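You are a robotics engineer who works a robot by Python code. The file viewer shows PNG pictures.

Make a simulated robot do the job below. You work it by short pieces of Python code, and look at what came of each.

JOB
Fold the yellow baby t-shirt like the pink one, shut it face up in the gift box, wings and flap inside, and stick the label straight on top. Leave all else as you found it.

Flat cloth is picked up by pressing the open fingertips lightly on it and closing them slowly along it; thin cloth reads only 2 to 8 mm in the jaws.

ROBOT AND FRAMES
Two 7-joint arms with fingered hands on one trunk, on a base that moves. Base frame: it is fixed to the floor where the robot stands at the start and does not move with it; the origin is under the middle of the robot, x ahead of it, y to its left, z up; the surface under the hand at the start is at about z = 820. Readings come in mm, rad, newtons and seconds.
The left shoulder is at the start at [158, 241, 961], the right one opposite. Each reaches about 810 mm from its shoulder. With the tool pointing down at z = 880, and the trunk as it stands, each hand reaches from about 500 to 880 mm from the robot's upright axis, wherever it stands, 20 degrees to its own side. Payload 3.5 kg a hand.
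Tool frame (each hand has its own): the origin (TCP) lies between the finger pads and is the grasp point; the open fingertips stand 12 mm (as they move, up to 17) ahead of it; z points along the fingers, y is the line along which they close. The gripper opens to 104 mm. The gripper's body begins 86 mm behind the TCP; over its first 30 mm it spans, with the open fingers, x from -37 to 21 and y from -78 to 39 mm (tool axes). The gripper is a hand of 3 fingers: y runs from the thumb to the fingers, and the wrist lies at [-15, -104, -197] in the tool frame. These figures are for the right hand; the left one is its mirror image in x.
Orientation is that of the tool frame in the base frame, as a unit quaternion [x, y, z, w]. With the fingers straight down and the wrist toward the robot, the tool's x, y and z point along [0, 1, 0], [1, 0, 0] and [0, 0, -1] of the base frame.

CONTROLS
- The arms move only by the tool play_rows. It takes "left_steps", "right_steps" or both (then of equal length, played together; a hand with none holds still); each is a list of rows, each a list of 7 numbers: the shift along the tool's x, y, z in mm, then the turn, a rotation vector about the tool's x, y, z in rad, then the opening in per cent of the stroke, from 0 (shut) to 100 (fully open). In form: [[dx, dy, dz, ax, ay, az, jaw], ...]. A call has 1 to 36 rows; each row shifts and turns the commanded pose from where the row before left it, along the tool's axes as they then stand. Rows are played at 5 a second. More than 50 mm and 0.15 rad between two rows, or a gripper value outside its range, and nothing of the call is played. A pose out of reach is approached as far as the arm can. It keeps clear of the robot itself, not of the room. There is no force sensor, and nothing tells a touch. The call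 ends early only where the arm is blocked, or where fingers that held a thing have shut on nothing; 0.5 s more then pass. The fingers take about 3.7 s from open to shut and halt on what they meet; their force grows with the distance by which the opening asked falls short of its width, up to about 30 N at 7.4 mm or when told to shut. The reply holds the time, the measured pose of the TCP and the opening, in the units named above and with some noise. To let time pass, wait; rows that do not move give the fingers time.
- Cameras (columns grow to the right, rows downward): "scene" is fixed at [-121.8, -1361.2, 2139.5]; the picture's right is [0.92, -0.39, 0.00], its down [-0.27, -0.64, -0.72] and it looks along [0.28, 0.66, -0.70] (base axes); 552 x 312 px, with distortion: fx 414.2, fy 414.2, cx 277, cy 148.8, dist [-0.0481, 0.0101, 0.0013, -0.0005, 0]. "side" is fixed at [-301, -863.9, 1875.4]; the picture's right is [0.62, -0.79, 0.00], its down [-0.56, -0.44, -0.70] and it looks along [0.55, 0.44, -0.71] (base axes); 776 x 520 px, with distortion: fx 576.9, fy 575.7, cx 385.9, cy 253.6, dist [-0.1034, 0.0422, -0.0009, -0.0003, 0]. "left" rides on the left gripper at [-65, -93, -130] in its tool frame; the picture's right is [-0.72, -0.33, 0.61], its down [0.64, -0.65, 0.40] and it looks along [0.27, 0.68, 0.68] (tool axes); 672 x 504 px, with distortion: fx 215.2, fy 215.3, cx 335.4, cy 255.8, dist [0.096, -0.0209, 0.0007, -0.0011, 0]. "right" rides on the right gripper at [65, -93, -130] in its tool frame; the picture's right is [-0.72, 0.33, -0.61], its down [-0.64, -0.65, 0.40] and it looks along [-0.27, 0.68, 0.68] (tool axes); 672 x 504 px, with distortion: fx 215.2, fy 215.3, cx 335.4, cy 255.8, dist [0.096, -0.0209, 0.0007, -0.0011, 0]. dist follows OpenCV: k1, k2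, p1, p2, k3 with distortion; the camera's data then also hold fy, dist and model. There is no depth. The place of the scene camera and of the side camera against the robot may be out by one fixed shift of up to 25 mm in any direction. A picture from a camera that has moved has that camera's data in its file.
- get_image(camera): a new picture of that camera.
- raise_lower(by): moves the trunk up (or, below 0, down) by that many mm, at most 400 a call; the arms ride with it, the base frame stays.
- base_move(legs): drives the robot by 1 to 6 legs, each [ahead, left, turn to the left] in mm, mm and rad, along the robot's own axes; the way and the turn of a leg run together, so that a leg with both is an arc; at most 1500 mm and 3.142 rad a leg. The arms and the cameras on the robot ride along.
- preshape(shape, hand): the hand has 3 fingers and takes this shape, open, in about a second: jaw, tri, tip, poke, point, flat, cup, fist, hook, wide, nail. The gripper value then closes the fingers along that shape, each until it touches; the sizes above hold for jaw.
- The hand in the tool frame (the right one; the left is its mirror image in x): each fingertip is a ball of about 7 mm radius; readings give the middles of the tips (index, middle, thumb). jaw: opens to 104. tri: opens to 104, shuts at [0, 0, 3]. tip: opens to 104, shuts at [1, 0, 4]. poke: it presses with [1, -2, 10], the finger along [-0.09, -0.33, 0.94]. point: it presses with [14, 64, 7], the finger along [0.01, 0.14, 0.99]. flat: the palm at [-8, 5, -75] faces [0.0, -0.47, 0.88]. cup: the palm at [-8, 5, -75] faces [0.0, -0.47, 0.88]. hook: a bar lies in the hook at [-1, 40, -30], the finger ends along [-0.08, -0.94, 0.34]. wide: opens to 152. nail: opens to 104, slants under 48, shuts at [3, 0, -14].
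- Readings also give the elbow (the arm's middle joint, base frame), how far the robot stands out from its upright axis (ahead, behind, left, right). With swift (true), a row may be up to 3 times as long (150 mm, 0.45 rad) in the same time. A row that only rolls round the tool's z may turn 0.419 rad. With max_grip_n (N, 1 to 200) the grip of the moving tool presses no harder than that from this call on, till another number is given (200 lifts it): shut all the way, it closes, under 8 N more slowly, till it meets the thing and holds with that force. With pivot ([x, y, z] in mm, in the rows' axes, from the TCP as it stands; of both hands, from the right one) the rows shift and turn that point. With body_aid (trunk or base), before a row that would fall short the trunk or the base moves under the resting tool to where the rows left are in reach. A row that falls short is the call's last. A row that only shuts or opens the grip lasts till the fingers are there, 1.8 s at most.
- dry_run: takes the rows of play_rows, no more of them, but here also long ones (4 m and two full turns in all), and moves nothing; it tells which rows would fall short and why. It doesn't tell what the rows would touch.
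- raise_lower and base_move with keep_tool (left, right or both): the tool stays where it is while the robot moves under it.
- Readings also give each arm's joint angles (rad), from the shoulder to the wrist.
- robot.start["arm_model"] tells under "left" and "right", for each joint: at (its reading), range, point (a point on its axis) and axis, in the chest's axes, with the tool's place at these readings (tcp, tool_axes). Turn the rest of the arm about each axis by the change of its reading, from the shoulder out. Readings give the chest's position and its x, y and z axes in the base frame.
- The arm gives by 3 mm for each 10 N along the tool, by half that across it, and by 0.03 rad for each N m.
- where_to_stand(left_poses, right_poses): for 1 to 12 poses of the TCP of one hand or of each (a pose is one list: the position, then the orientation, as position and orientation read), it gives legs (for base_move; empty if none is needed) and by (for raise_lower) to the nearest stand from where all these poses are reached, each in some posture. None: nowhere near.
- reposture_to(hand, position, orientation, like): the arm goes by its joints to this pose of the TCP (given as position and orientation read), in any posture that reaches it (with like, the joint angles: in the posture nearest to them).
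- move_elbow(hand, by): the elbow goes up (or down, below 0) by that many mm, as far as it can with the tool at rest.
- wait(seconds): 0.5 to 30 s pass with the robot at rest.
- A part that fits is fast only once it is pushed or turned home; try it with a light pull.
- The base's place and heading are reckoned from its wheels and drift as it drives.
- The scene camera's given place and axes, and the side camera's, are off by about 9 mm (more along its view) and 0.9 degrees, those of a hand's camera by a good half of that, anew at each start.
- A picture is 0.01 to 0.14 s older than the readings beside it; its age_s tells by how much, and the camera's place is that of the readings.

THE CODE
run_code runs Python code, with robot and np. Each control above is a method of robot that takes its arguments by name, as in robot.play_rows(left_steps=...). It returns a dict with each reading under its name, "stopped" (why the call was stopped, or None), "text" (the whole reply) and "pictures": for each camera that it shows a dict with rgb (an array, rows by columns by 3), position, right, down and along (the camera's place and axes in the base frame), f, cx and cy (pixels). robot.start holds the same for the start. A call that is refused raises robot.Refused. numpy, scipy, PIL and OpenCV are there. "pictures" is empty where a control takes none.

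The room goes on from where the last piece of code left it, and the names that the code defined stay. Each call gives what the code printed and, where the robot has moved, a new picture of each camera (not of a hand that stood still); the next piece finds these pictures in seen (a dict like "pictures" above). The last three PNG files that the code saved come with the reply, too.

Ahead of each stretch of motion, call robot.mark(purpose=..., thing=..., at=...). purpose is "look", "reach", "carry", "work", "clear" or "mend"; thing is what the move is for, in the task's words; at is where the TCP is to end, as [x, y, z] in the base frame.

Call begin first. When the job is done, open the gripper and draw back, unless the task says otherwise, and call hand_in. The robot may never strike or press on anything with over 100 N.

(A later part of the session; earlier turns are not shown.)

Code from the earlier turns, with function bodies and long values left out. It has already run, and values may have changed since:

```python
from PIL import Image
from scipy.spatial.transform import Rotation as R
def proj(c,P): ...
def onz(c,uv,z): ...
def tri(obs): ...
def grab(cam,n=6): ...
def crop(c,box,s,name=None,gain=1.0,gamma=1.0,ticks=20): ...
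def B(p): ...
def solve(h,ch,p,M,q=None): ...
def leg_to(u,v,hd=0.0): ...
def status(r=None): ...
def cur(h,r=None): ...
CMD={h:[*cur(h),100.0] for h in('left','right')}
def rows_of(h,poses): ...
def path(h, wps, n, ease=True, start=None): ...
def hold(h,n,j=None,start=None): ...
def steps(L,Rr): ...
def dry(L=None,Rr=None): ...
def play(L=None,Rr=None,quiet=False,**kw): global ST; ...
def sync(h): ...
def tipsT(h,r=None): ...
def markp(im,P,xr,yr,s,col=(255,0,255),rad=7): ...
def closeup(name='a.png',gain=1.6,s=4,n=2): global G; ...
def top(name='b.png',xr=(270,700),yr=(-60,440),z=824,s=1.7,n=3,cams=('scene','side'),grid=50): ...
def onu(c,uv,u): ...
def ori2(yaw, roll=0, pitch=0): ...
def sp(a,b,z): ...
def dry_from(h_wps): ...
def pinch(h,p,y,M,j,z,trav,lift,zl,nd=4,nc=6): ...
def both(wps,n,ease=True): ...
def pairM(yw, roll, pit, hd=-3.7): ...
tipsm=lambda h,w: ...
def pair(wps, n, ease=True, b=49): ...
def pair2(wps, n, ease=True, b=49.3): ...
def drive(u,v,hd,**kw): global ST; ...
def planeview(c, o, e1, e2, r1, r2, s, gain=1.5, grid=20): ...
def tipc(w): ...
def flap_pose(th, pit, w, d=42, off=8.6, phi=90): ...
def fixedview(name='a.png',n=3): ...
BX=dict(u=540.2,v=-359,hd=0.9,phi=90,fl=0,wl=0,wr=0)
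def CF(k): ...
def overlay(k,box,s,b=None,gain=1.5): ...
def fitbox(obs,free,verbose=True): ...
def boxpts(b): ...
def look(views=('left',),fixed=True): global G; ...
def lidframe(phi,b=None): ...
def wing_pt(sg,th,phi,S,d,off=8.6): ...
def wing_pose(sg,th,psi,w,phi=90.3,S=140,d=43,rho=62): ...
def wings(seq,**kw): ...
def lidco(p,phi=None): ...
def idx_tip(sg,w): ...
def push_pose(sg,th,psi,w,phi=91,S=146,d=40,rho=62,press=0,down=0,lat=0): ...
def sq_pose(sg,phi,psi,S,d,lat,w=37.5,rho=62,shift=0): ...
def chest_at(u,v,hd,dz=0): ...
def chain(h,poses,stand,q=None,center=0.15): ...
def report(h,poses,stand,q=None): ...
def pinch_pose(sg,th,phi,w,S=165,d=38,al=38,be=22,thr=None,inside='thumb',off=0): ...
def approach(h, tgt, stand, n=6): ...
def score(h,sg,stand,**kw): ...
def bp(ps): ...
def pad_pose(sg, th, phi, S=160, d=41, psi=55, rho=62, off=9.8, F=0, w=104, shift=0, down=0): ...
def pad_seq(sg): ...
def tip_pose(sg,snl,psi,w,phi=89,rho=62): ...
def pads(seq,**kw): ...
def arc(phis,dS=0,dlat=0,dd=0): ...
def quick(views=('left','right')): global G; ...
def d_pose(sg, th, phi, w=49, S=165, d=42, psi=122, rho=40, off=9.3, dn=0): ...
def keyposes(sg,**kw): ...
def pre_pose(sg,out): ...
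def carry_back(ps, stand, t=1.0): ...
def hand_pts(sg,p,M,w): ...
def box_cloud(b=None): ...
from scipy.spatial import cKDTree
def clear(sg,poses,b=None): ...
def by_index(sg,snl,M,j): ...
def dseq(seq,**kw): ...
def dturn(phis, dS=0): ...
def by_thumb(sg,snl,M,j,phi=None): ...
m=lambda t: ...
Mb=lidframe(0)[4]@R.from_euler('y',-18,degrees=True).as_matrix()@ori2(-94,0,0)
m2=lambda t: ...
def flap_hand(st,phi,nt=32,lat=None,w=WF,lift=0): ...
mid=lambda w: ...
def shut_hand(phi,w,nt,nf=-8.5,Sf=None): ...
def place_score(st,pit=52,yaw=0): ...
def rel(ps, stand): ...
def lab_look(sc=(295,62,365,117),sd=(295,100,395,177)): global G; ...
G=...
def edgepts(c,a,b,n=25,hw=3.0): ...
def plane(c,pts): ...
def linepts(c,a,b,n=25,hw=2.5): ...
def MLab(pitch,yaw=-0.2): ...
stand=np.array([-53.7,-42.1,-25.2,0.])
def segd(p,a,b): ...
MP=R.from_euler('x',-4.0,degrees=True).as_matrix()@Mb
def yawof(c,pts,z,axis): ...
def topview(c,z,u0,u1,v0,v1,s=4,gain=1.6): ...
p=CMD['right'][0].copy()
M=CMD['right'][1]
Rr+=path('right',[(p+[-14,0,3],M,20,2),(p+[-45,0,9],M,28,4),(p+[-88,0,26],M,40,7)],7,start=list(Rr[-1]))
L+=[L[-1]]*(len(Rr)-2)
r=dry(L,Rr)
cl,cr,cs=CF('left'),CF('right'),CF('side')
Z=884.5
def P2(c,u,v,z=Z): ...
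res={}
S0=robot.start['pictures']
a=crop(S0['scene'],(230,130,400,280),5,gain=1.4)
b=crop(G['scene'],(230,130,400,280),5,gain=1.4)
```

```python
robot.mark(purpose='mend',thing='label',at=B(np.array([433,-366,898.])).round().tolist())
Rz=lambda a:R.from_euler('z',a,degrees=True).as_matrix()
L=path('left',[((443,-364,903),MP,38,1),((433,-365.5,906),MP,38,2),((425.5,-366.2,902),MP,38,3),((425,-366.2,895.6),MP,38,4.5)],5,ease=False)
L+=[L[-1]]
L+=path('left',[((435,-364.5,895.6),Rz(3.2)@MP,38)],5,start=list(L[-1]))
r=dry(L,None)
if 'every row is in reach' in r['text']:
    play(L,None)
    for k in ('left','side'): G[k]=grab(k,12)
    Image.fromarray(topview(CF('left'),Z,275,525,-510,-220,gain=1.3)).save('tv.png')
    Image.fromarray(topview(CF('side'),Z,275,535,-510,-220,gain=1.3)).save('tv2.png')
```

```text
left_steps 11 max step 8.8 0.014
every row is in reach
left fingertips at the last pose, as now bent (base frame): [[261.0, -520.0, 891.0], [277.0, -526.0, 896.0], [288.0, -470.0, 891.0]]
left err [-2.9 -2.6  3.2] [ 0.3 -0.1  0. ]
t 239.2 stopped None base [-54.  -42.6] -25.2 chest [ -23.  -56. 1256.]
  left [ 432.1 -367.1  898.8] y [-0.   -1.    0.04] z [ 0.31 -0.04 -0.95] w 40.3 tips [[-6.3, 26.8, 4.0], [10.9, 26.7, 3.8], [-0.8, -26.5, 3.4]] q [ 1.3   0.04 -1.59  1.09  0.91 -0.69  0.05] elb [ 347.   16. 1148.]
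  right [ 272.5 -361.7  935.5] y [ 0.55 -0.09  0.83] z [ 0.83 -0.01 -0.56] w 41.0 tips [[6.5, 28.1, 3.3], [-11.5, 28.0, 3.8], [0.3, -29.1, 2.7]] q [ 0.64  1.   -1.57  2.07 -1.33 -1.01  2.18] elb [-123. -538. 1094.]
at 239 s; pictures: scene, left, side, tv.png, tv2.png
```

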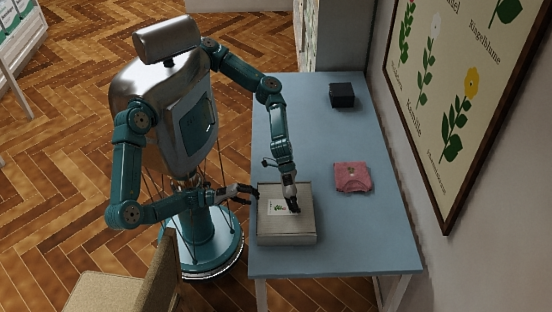

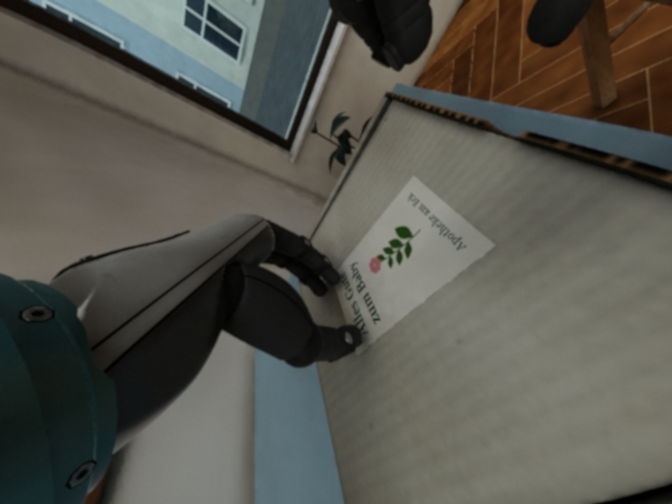

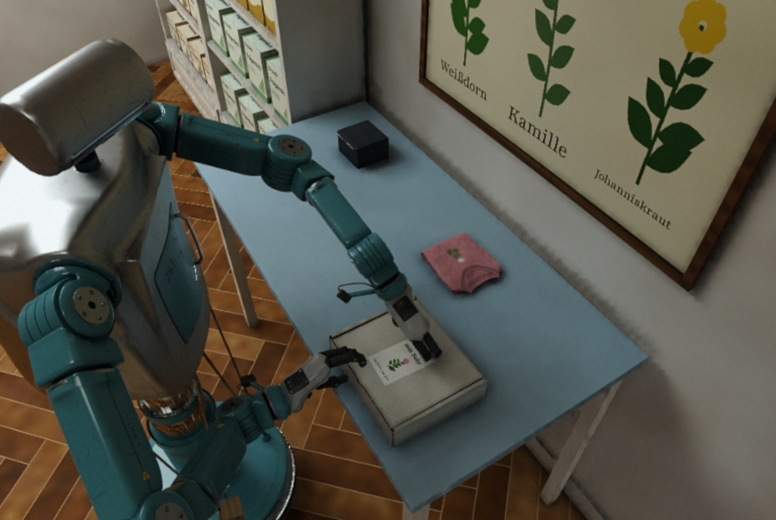

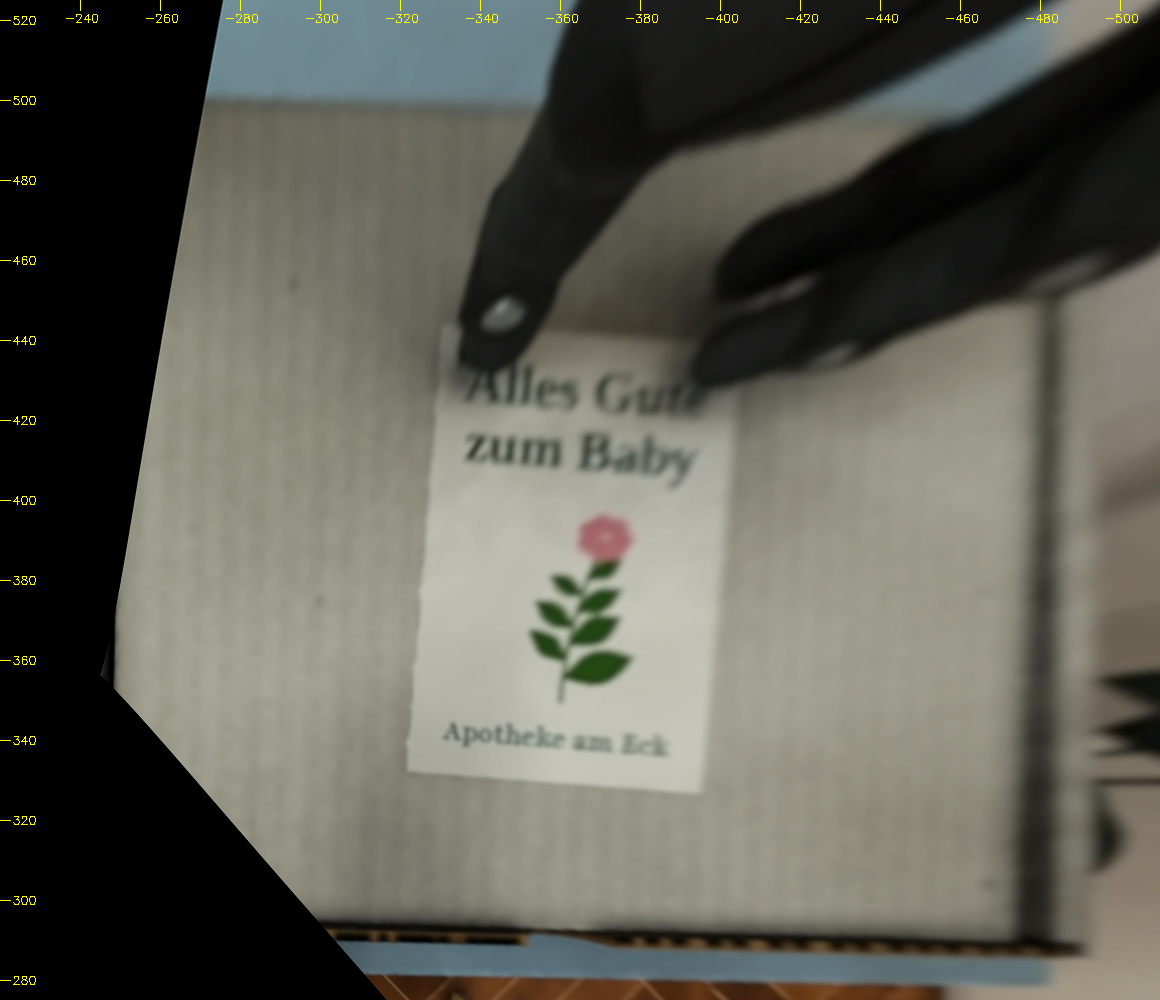

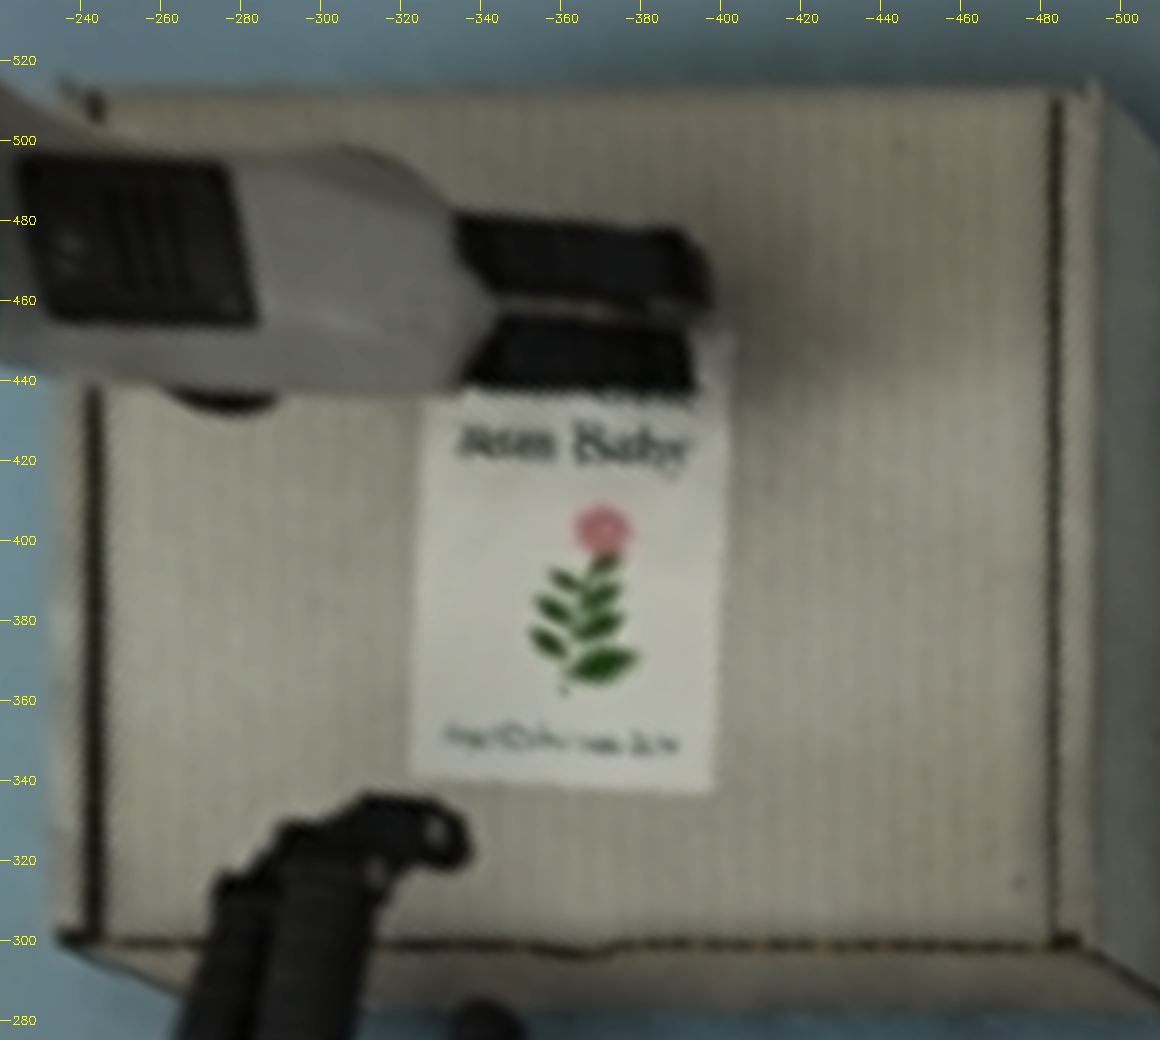

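```python
MW=MP
def vlab(u): return -364.3-np.tan(np.radians(4.6))*(u-385.4)+1.8
robot.mark(purpose='work',thing='label',at=B(np.array([415,-366,896.])).round().tolist())
L=path('left',[((428,-364.5,905),CMD['left'][1],38,1.2),((385,vlab(385),915),MW,38,3.6),((346,vlab(346),906),MW,38,6),((342,vlab(342),893.8),MW,38,8)],8,ease=False)
L+=[L[-1]]
L+=path('left',[((365,vlab(365),894.0),MW,38)],3,ease=False,start=list(L[-1]))
Rr=path('right',[((250,-368,958),CMD['right'][1],55,3),((215,-385,995),ori2(0,0,52),75,7)],7); Rr+=[Rr[-1]]*(len(L)-7)
print([cKDTree(hand_pts(1,a[0],a[1],40)).query(hand_pts(-1,b[0],b[1],b[2]))[0].min().round(0) for a,b in zip(L,Rr)])
o=chain('right',Rr,stand,center=0); print(o[-1][2][3].round(0),o[-1][0].round(2))
r=dry(L,Rr)
if 'every row is in reach' in r['text']:
    play(L,Rr)
    for k in ('left','side'): G[k]=grab(k,12)
    Image.fromarray(topview(CF('left'),Z,275,525,-510,-220,gain=1.3)).save('tv.png')
    Image.fromarray(topview(CF('side'),Z,275,535,-510,-220,gain=1.3)).save('tv2.png')
```

```text
[np.float64(108.0), np.float64(107.0), np.float64(93.0), np.float64(81.0), np.float64(71.0), np.float64(74.0), np.float64(83.0), np.float64(87.0), np.float64(87.0), np.float64(93.0), np.float64(99.0), np.float64(105.0)]
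[-184. -563. 1174.] [ 0.67  1.34 -1.58  2.38 -1.29 -0.89  2.14]
left_steps 12 max step 20.9 0.023
right_steps 12 max step 15.6 0.033
every row is in reach
left fingertips at the last pose, as now bent (base frame): [[196.0, -491.0, 889.0], [211.0, -497.0, 895.0], [222.0, -443.0, 889.0]]
right fingertips at the last pose, as now bent (base frame): [[84.0, -439.0, 1014.0], [78.0, -454.0, 1014.0], [48.0, -431.0, 970.0]]
left err [-4.3 -2.2  3.9] [ 0.1 -0.1 -0.1]
right err [-0.4  0.2 -0.3] [-0.1 -0.  -0.2]
t 242.0 stopped None base [-54.  -42.6] -25.2 chest [ -23.  -56. 1256.]
  left [ 360.7 -363.1  897.9] y [-0.06 -1.    0.05] z [ 0.31 -0.06 -0.95] w 39.6 tips [[-6.3, 26.8, 4.0], [10.9, 26.7, 3.8], [-0.8, -26.5, 3.4]] q [ 1.26  0.07 -1.61  1.36  0.71 -0.79  0.26] elb [ 347.   27. 1136.]
  right [ 214.6 -384.8  994.7] y [ 0.62 -0.    0.79] z [ 0.79 -0.   -0.62] w 78.7 tips [[6.0, 46.2, 3.7], [-11.5, 45.5, 4.2], [0.4, -47.2, 3.5]] q [ 0.65  1.34 -1.56  2.38 -1.29 -0.89  2.13] elb [-184. -564. 1172.]
at 242 s; pictures: scene, right, left, side, tv.png, tv2.png
```

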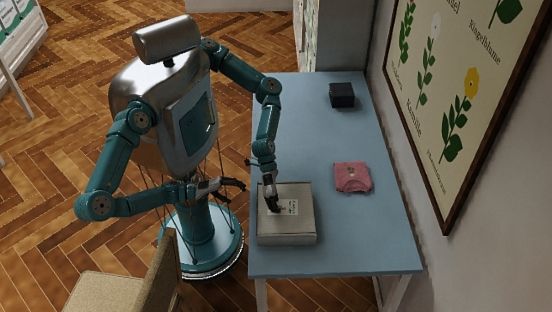

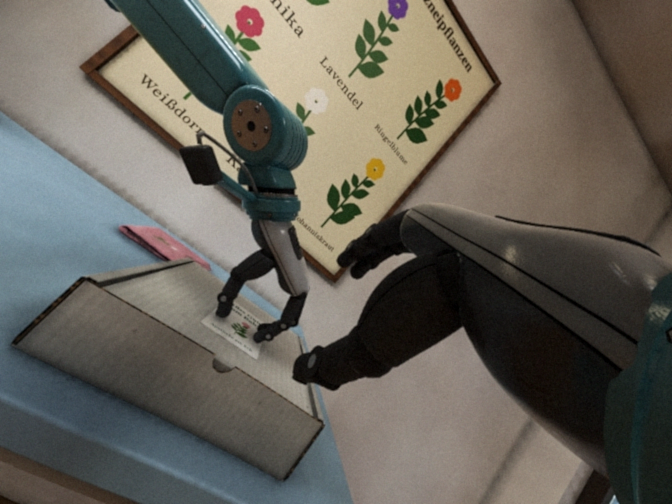

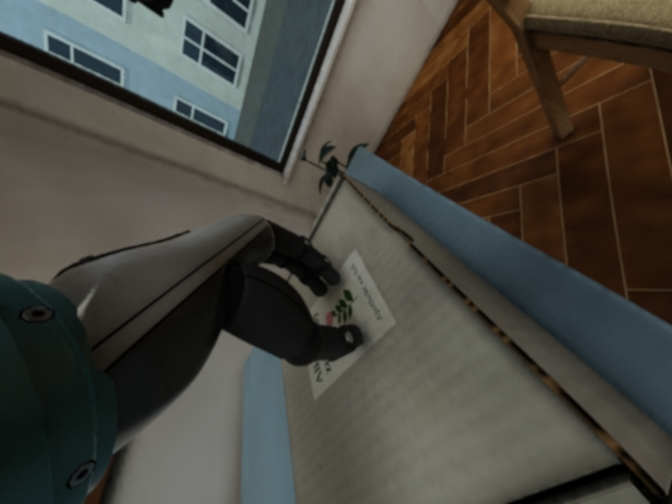

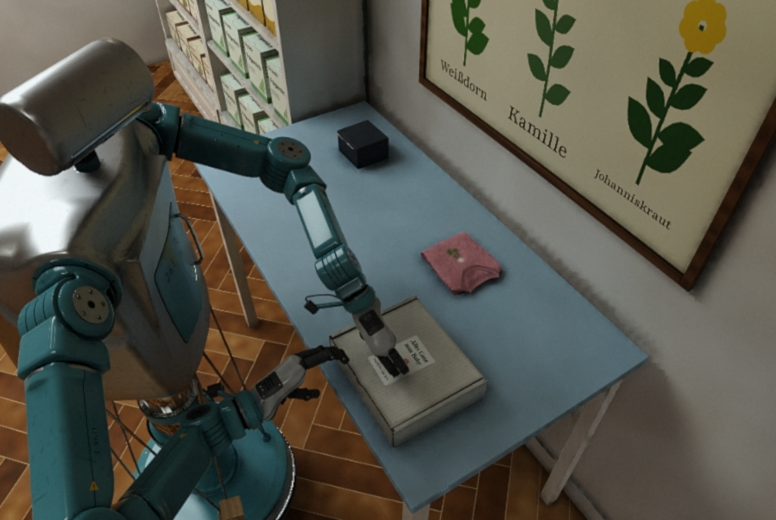

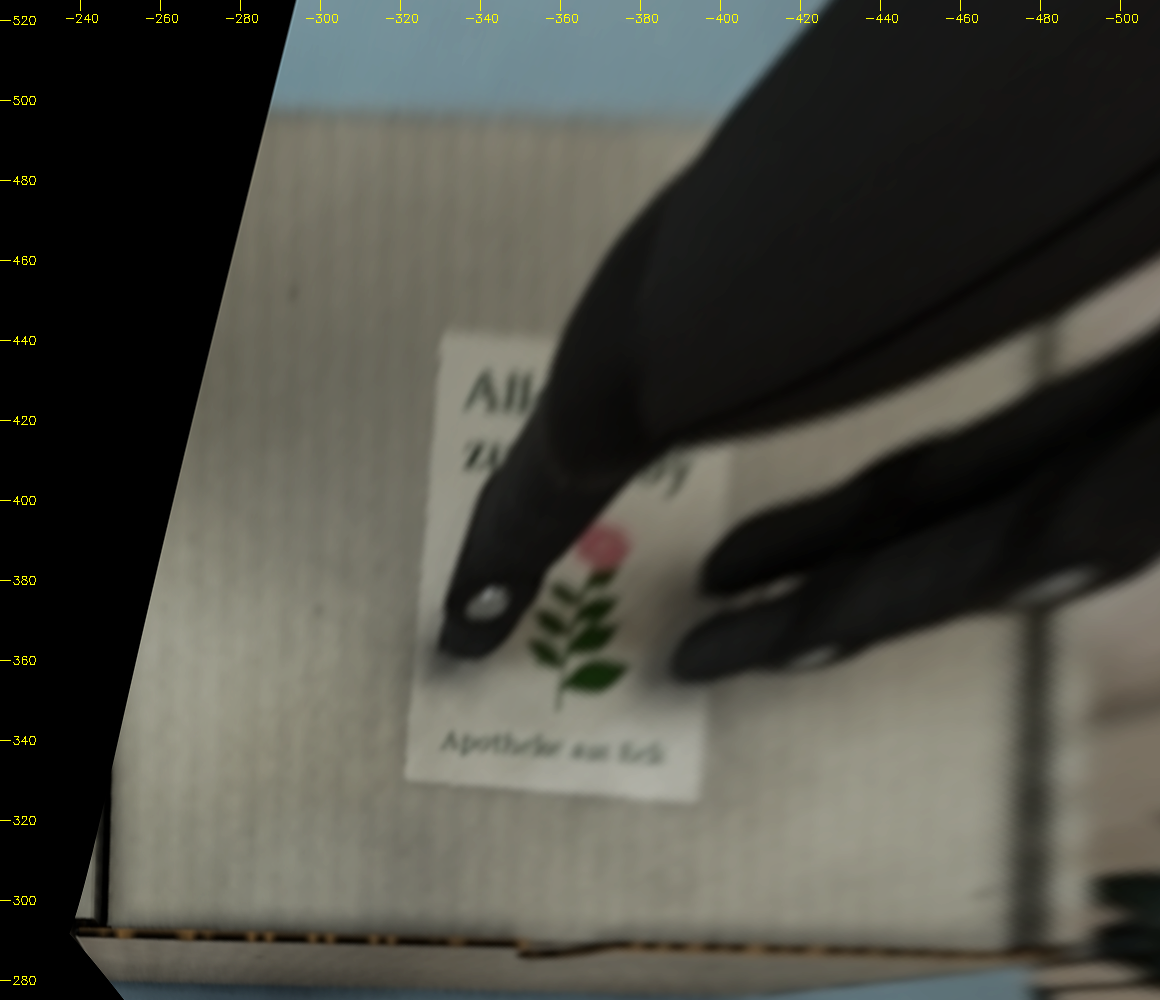

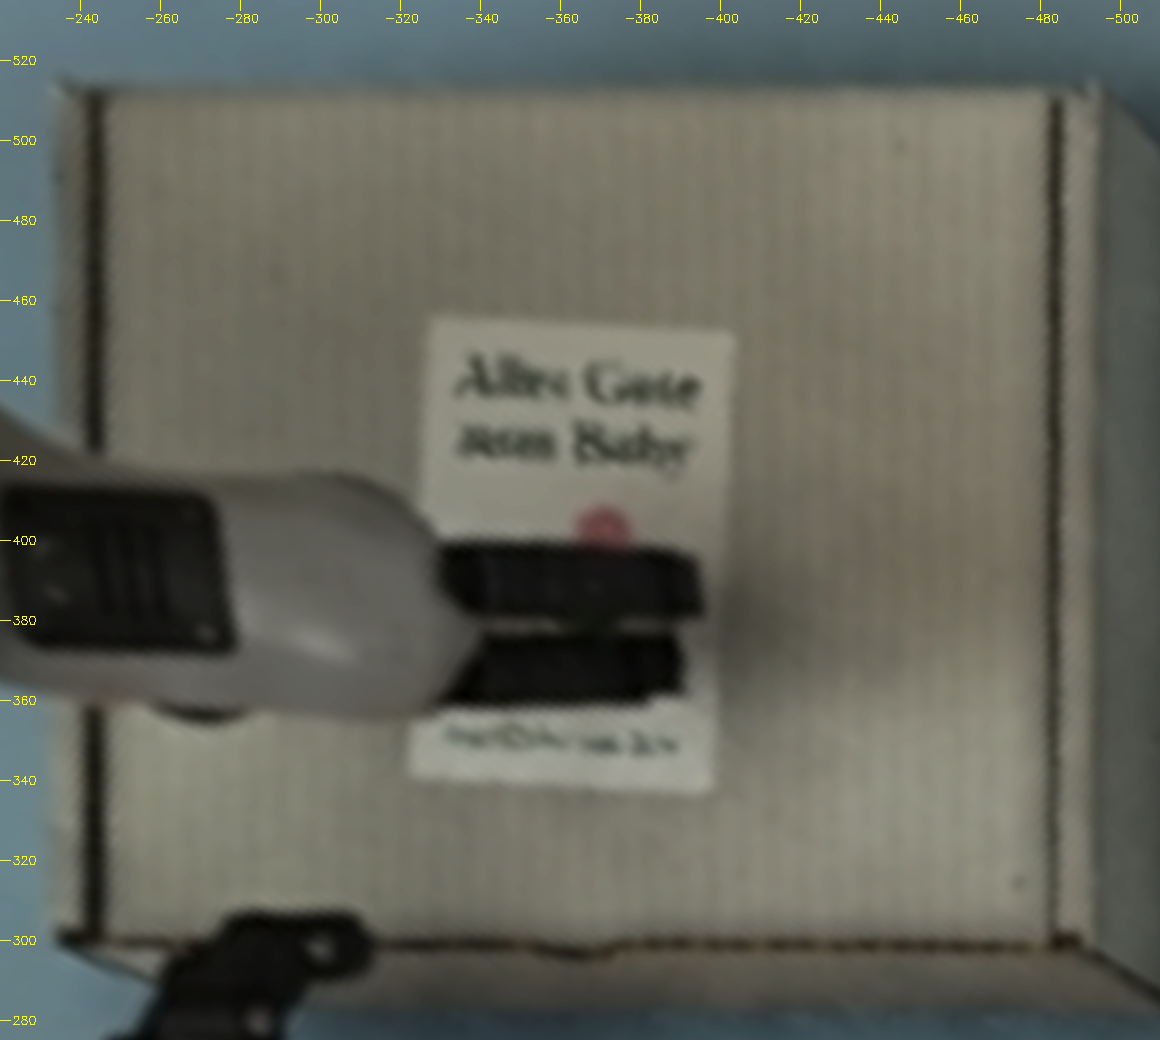

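```python
L=path('left',[((400,vlab(400),894.2),MW,38),((437,vlab(437),894.8),MW,38)],7)
r=dry(L,None)
if 'every row is in reach' in r['text']:
    play(L,None)
    robot.mark(purpose='clear',thing='label',at=B(np.array([430,-215,1030.])).round().tolist())
    L=path('left',[((436,-366,915),MW,38,1.5),((433,-320,975),MW,55,4.5),((430,-215,1030),Mb,80,9)],9)
    r=dry(L,None)
    if 'every row is in reach' in r['text']:
        play(L,None)
        for k in ('left','right','side','scene'): G[k]=grab(k,14)
        Image.fromarray(topview(CF('left'),Z,275,525,-510,-220,gain=1.3)).save('tv.png')
        Image.fromarray(topview(CF('side'),Z,275,535,-510,-220,gain=1.3)).save('tv2.png')
        crop(G['right'],(0,210,350,504),4,'r.png',gain=1.5)
```

```text
left_steps 7 max step 12.8 0.0
every row is in reach
left fingertips at the last pose, as now bent (base frame): [[261.0, -522.0, 890.0], [276.0, -528.0, 896.0], [287.0, -474.0, 890.0]]
left err [-3.5 -1.7  2.8] [ 0.  -0.2 -0.1]
t 243.7 stopped None base [-54.  -42.6] -25.2 chest [ -23.  -56. 1256.]
  left [ 433.5 -368.4  897.6] y [-0.06 -1.    0.05] z [ 0.31 -0.07 -0.95] w 38.9 tips [[-6.3, 26.8, 4.0], [10.9, 26.7, 3.8], [0.7, -28.0, 3.9]] q [ 1.32  0.04 -1.63  1.06  1.01 -0.63 -0.06] elb [ 348.   15. 1152.]
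  right [ 214.6 -385.   994.8] y [ 0.62 -0.    0.79] z [ 0.79 -0.   -0.62] w 78.7 tips [[6.0, 46.2, 3.7], [-11.5, 45.5, 4.2], [0.4, -47.2, 3.5]] q [ 0.65  1.34 -1.56  2.38 -1.29 -0.89  2.13] elb [-184. -564. 1172.]
left_steps 9 max step 34.9 0.019
every row is in reach
left fingertips at the last pose, as now bent (base frame): [[309.0, -377.0, 1024.0], [324.0, -384.0, 1029.0], [337.0, -329.0, 1027.0]]
left err [-1.2 -0.5 -0.2] [-0.1  0.2 -0.1]
t 246.4 stopped None base [-53.9 -42.6] -25.2 chest [ -22.  -56. 1256.]
  left [ 428.8 -215.5 1029.8] y [-0.06 -1.   -0.02] z [ 0.31  0.   -0.95] w 83.0 tips [[-5.7, 48.9, 4.0], [11.8, 49.6, 4.1], [-0.3, -49.5, 3.4]] q [ 1.56  0.58 -1.54  1.86  1.12 -0.97  0.08] elb [ 400.  168. 1226.]
  right [ 215.1 -385.1  994.5] y [ 0.62 -0.    0.79] z [ 0.79 -0.   -0.62] w 78.7 tips [[6.0, 46.2, 3.7], [-11.5, 45.5, 4.2], [0.4, -47.2, 3.5]] q [ 0.65  1.34 -1.56  2.38 -1.29 -0.89  2.13] elb [-184. -564. 1172.]
at 246 s; pictures: scene, left, side, tv.png, tv2.png, r.png
```

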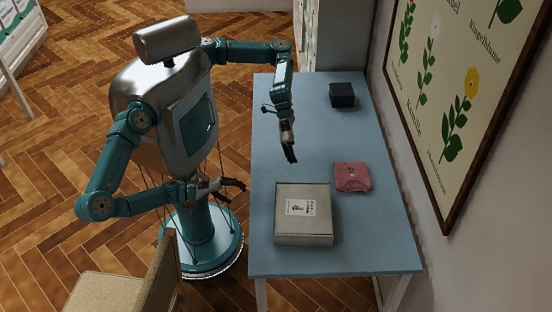

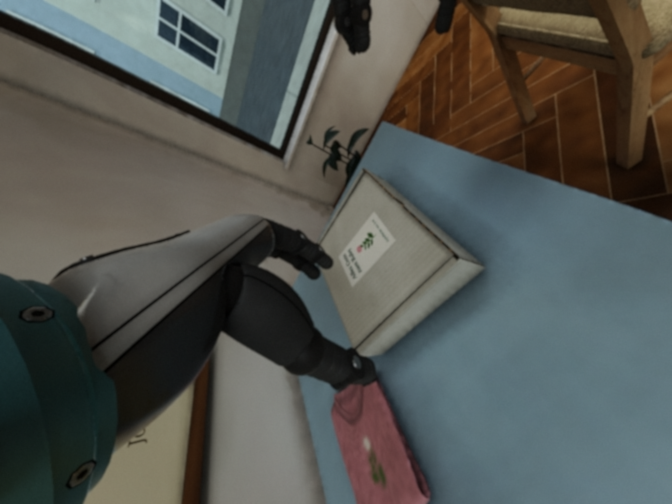

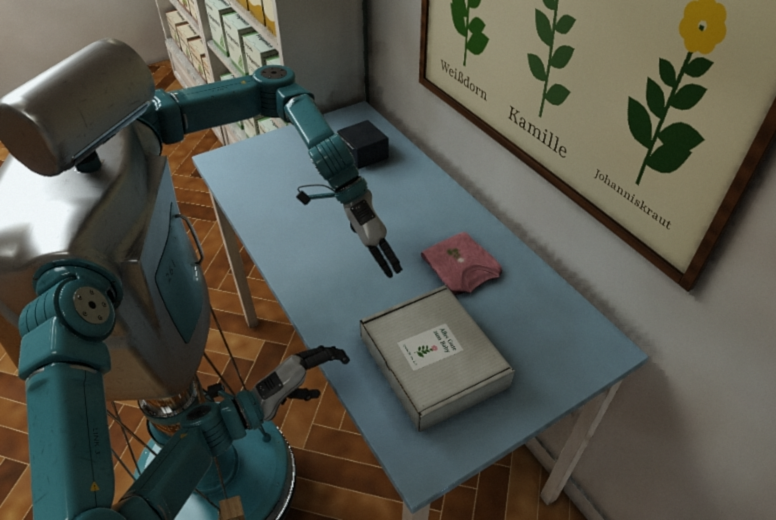

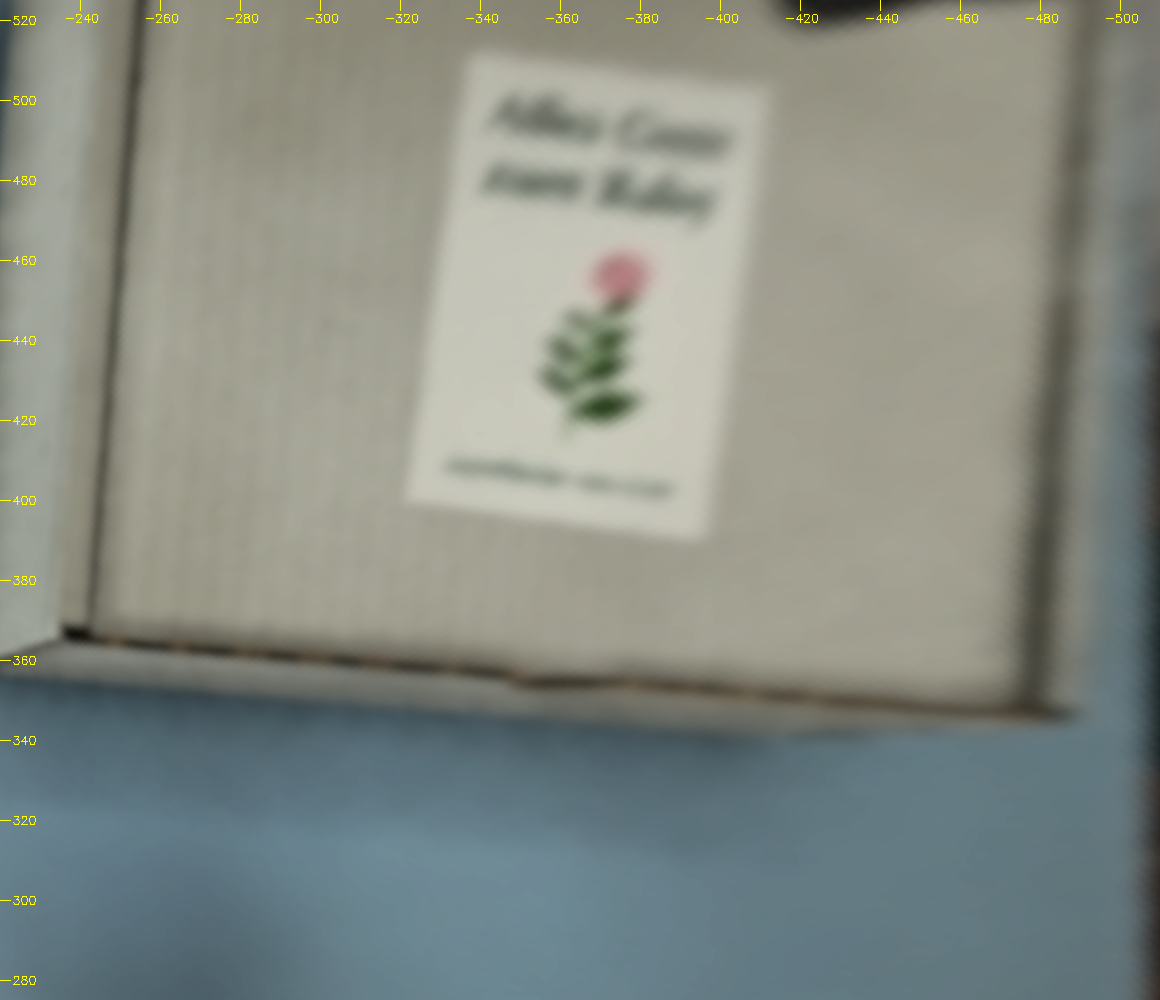

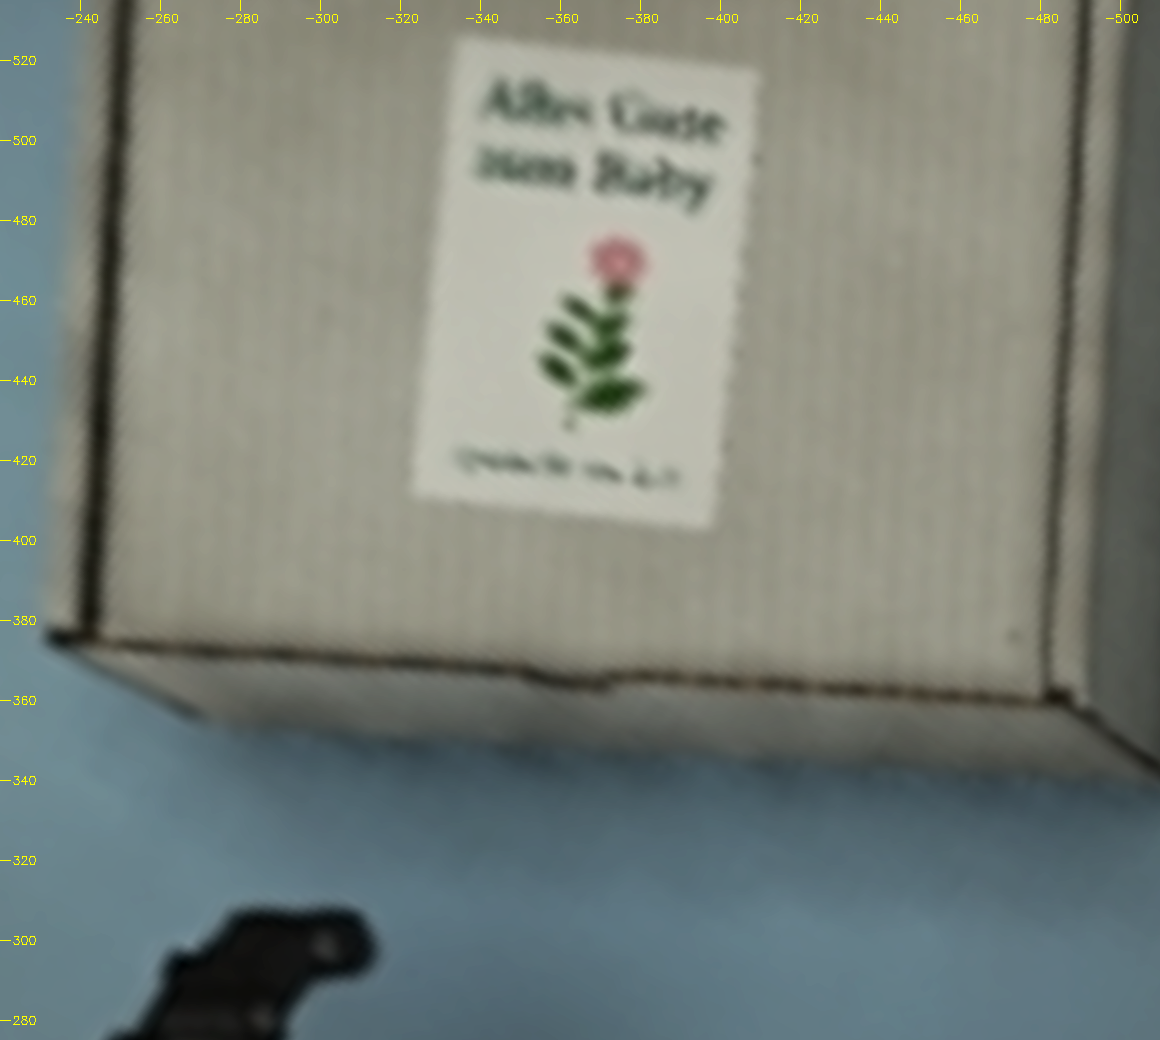

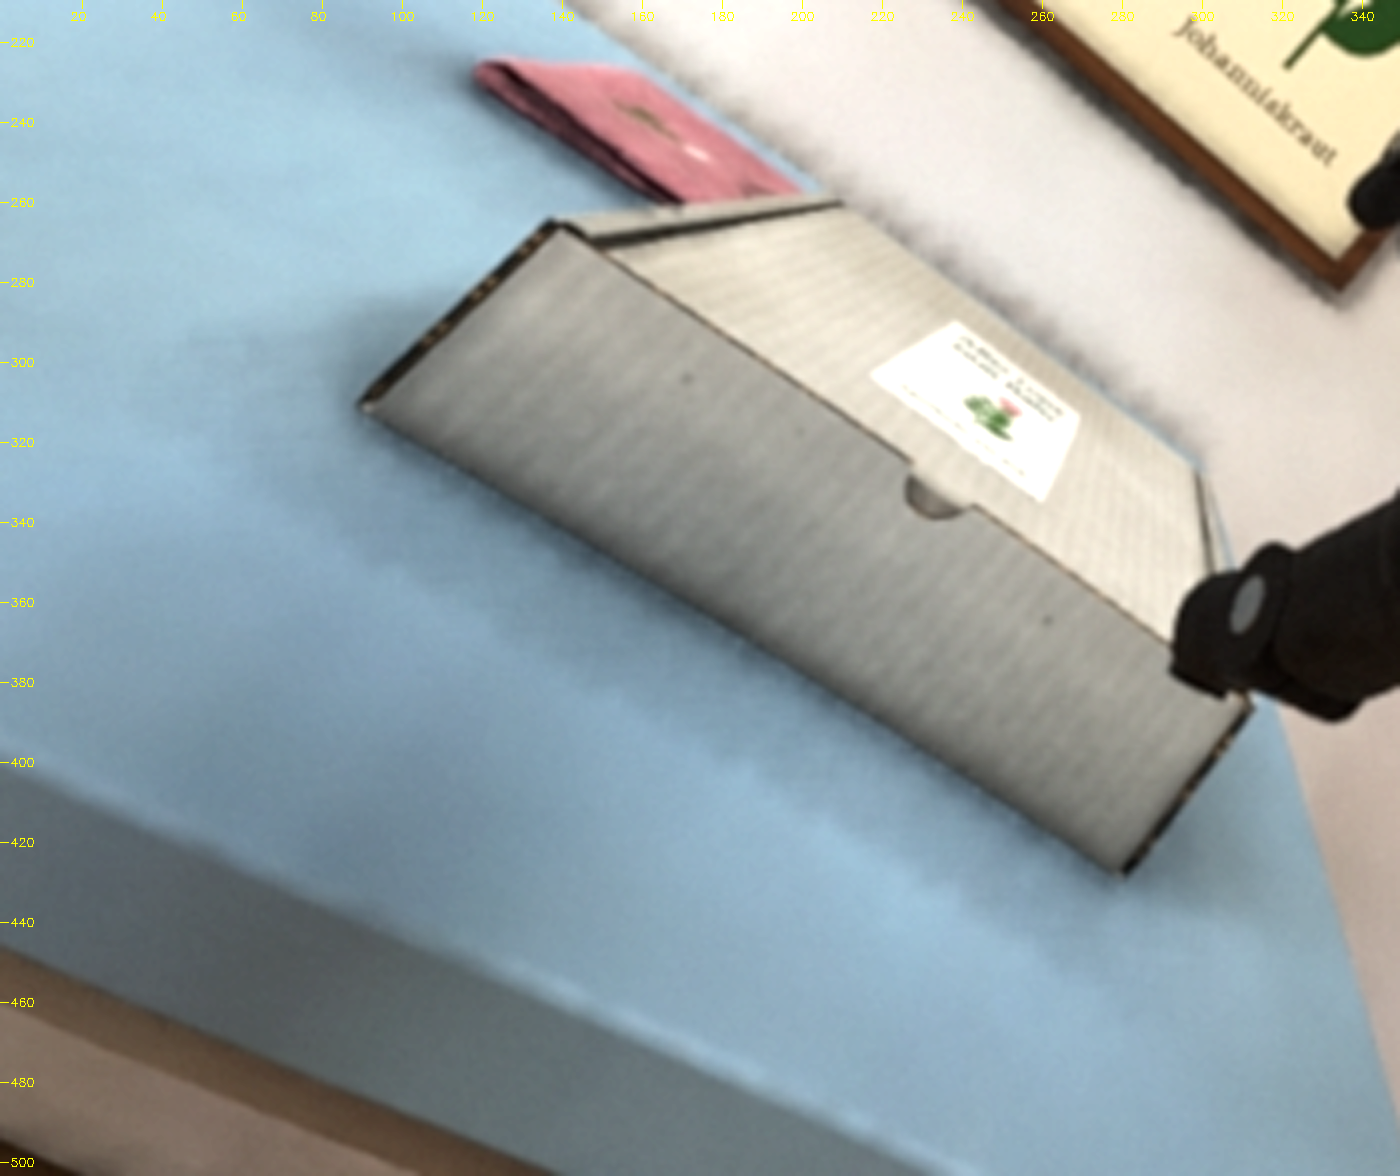

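```python
cl,cr,cs=CF('left'),CF('right'),CF('side')
a=crop(S0['side'],(325,270,535,455),4,gain=1.5,ticks=10); b=crop(G['side'],(325,270,535,455),4,gain=1.7,ticks=10)
Image.fromarray(np.hstack([a,b])).save('cmp1.png')
crop(G['left'],(305,160,500,370),6,'l.png',gain=1.7,ticks=10)
fitbox([('right','tFL',(137,264.5)),('right','bFL',(89,311)),('right','bFR',(280,428)),('right','tFR',(312.5,386)),('right','tBR',(299.5,325))],['u','v','hd'])
for n,uv in dict(NL=(216.5,303),FL=(237.5,289.5),FR=(269.5,313),NR=(260,334.5)).items(): print(n,onz(cr,uv,883).round(1))
```

```text
{'u': 571.8, 'v': -377.1, 'hd': -3.8, 'phi': 0.0, 'fl': 90, 'wl': 90, 'wr': 90} res [1.6 1.7 0.3 2.2 2.4]
NL [ 399.8 -324.   883. ]
FL [ 519.9 -337.8  883. ]
FR [ 515.3 -415.7  883. ]
NR [ 391.6 -399.2  883. ]
at 246 s; pictures: cmp1.png, l.png
```

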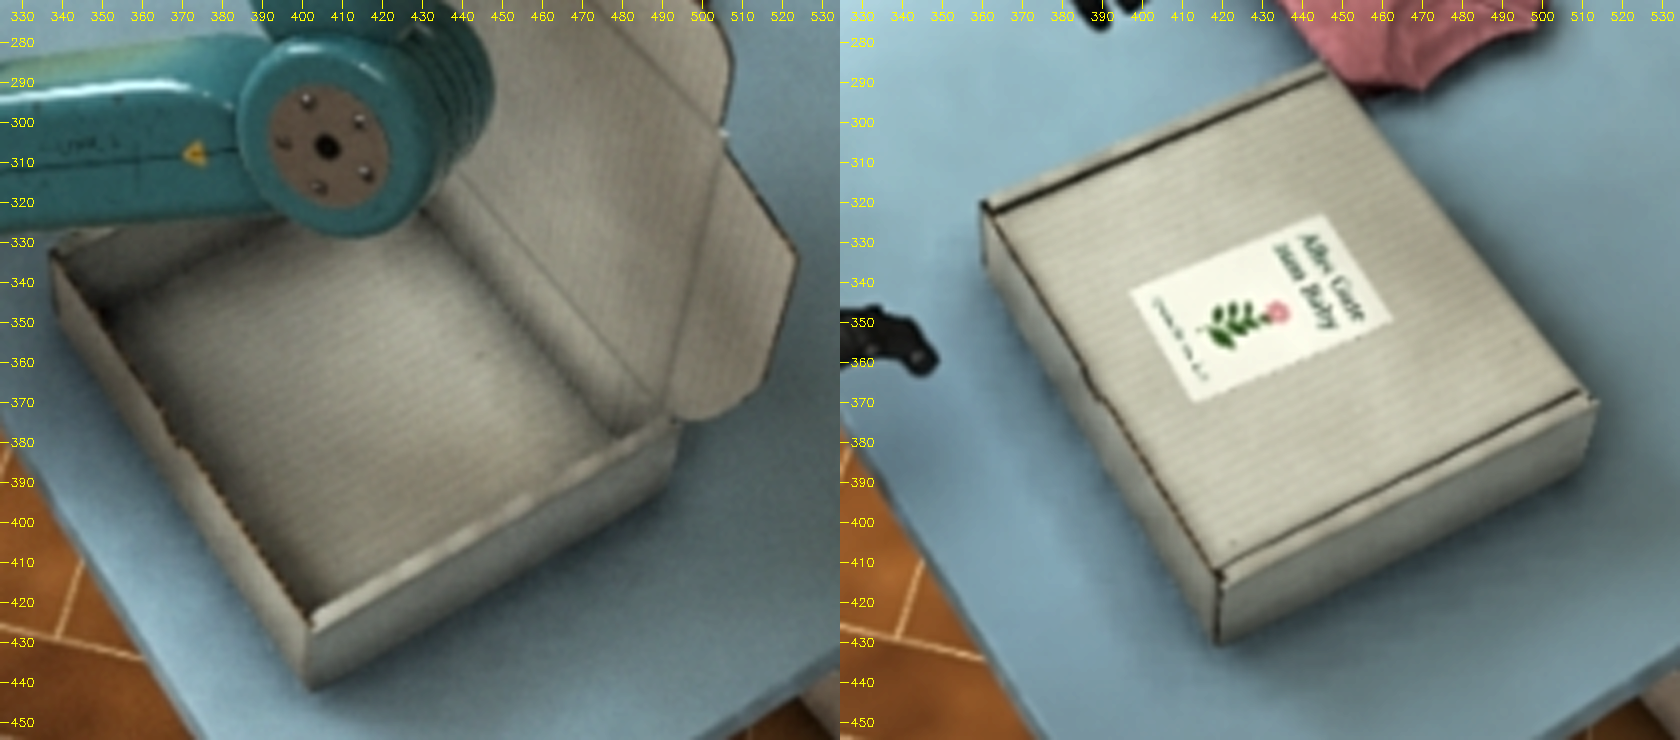

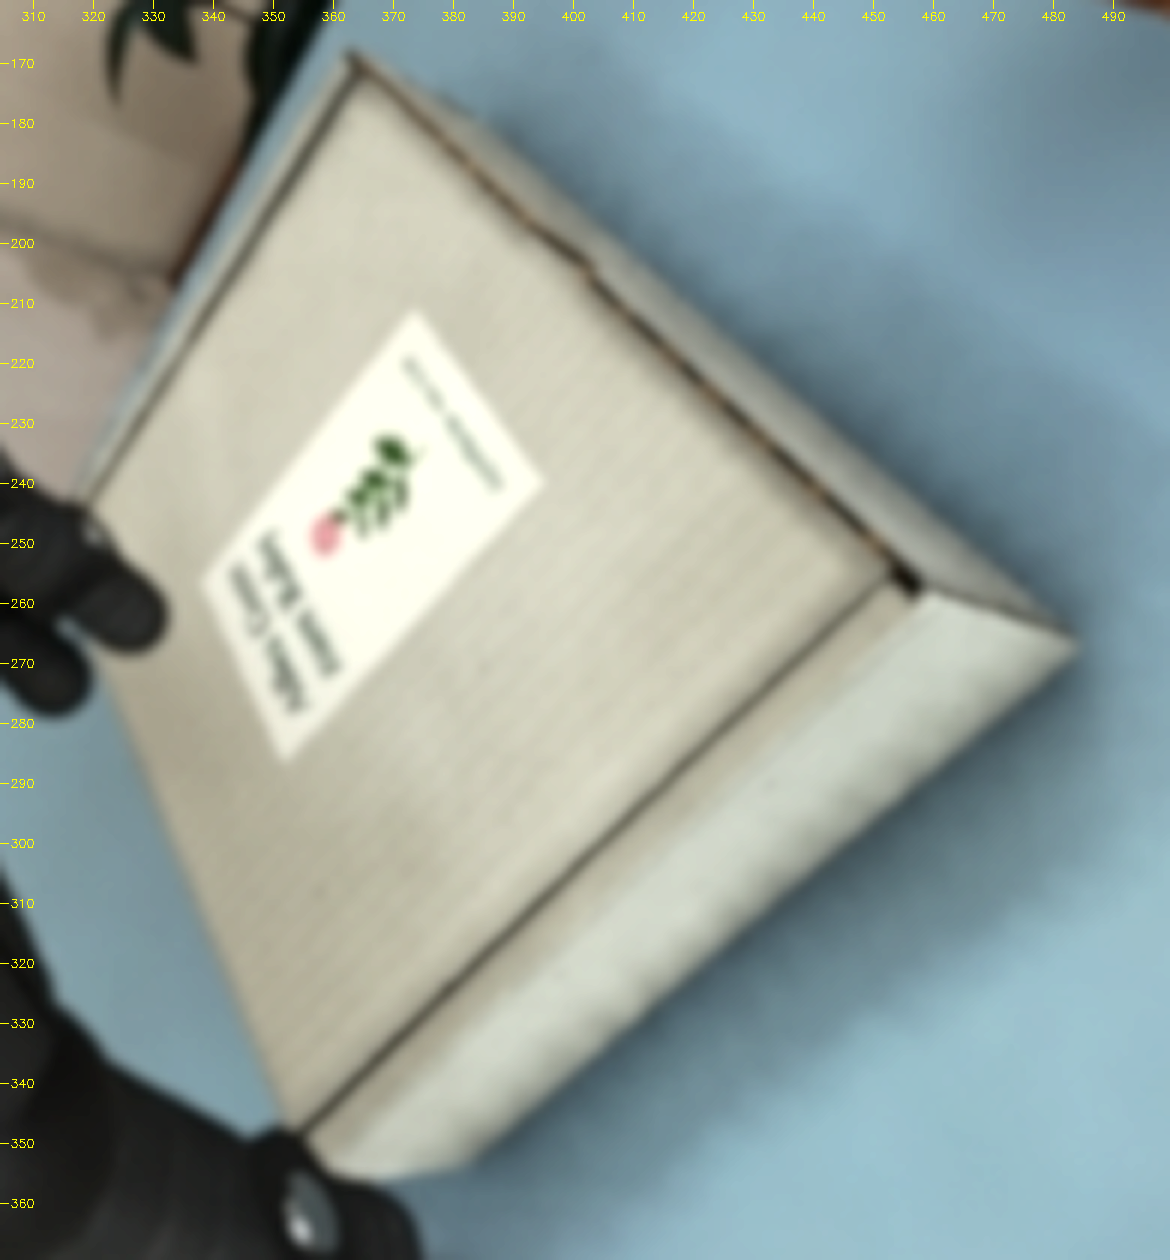

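```python
def fit_to(obs):
    fitbox(obs,['u','v','hd']); return dict(BX)
Bs=fit_to([('side','tFL',(337,332)),('side','tFR',(402,426)),('side','bFR',(402.5,442)),('side','tBR',(494.5,374.5)),('side','bBR',(491,391))])
Bn=fit_to([('side','tFL',(360,319.5)),('side','tFR',(419,414.5)),('side','bFR',(419,430.5)),('side','tBR',(514,369.5)),('side','bBR',(510,386))])
Bo=fit_to([('left','tFL',(458.5,258)),('left','bFL',(484.5,267)),('left','tFR',(362.5,167.5)),('left','bBL',(382,354))])
ctr=lambda b:np.array([b['u'],b['v']])+Rz(b['hd'])[:2,:2]@[-107,0]
print('shift from start',(ctr(Bn)-ctr(Bs)).round(1),round(Bn['hd']-Bs['hd'],1),'centre now',ctr(Bo).round(1))
LC=np.array([onz(cl,uv,883) for uv in [(395.5,239.7),(352,286.5),(338,256.5),(373.5,211)]]); print(LC.round(1),LC.mean(0).round(1))
print('label yaw',np.degrees(np.arctan2(*(LC[1]+LC[2]-LC[0]-LC[3])[[1,0]])).round(1))
c=LC.mean(0)
dry_from({'left':[(np.array([c[0]+12,c[1]+1,894.5]),Rz(-3)@MP,38)]})
```

```text
{'u': 534.7, 'v': -362.4, 'hd': 0.0, 'phi': 0.0, 'fl': 90, 'wl': 90, 'wr': 90} res [0.6 0.7 0.6 0.5 0.5]
{'u': 583.6, 'v': -374.0, 'hd': -3.9, 'phi': 0.0, 'fl': 90, 'wl': 90, 'wr': 90} res [0.7 0.8 0.6 0.5 0.9]
{'u': 570.4, 'v': -379.8, 'hd': -4.5, 'phi': 0.0, 'fl': 90, 'wl': 90, 'wr': 90} res [0.6 0.1 1.  1.2]
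shift from start [49.1 -4.3] -3.9 centre now [ 463.8 -371.3]
[[ 399.8 -322.4  883. ]
 [ 512.6 -338.7  883. ]
 [ 503.5 -413.8  883. ]
 [ 390.5 -397.5  883. ]] [ 451.6 -368.1  883. ]
label yaw -8.2
every row is in reach
left fingertips at the last pose, as now bent (base frame): [[275.0, -549.0, 891.0], [289.0, -557.0, 897.0], [325.0, -465.0, 889.0]]
at 246 s; pictures: scene, side
```

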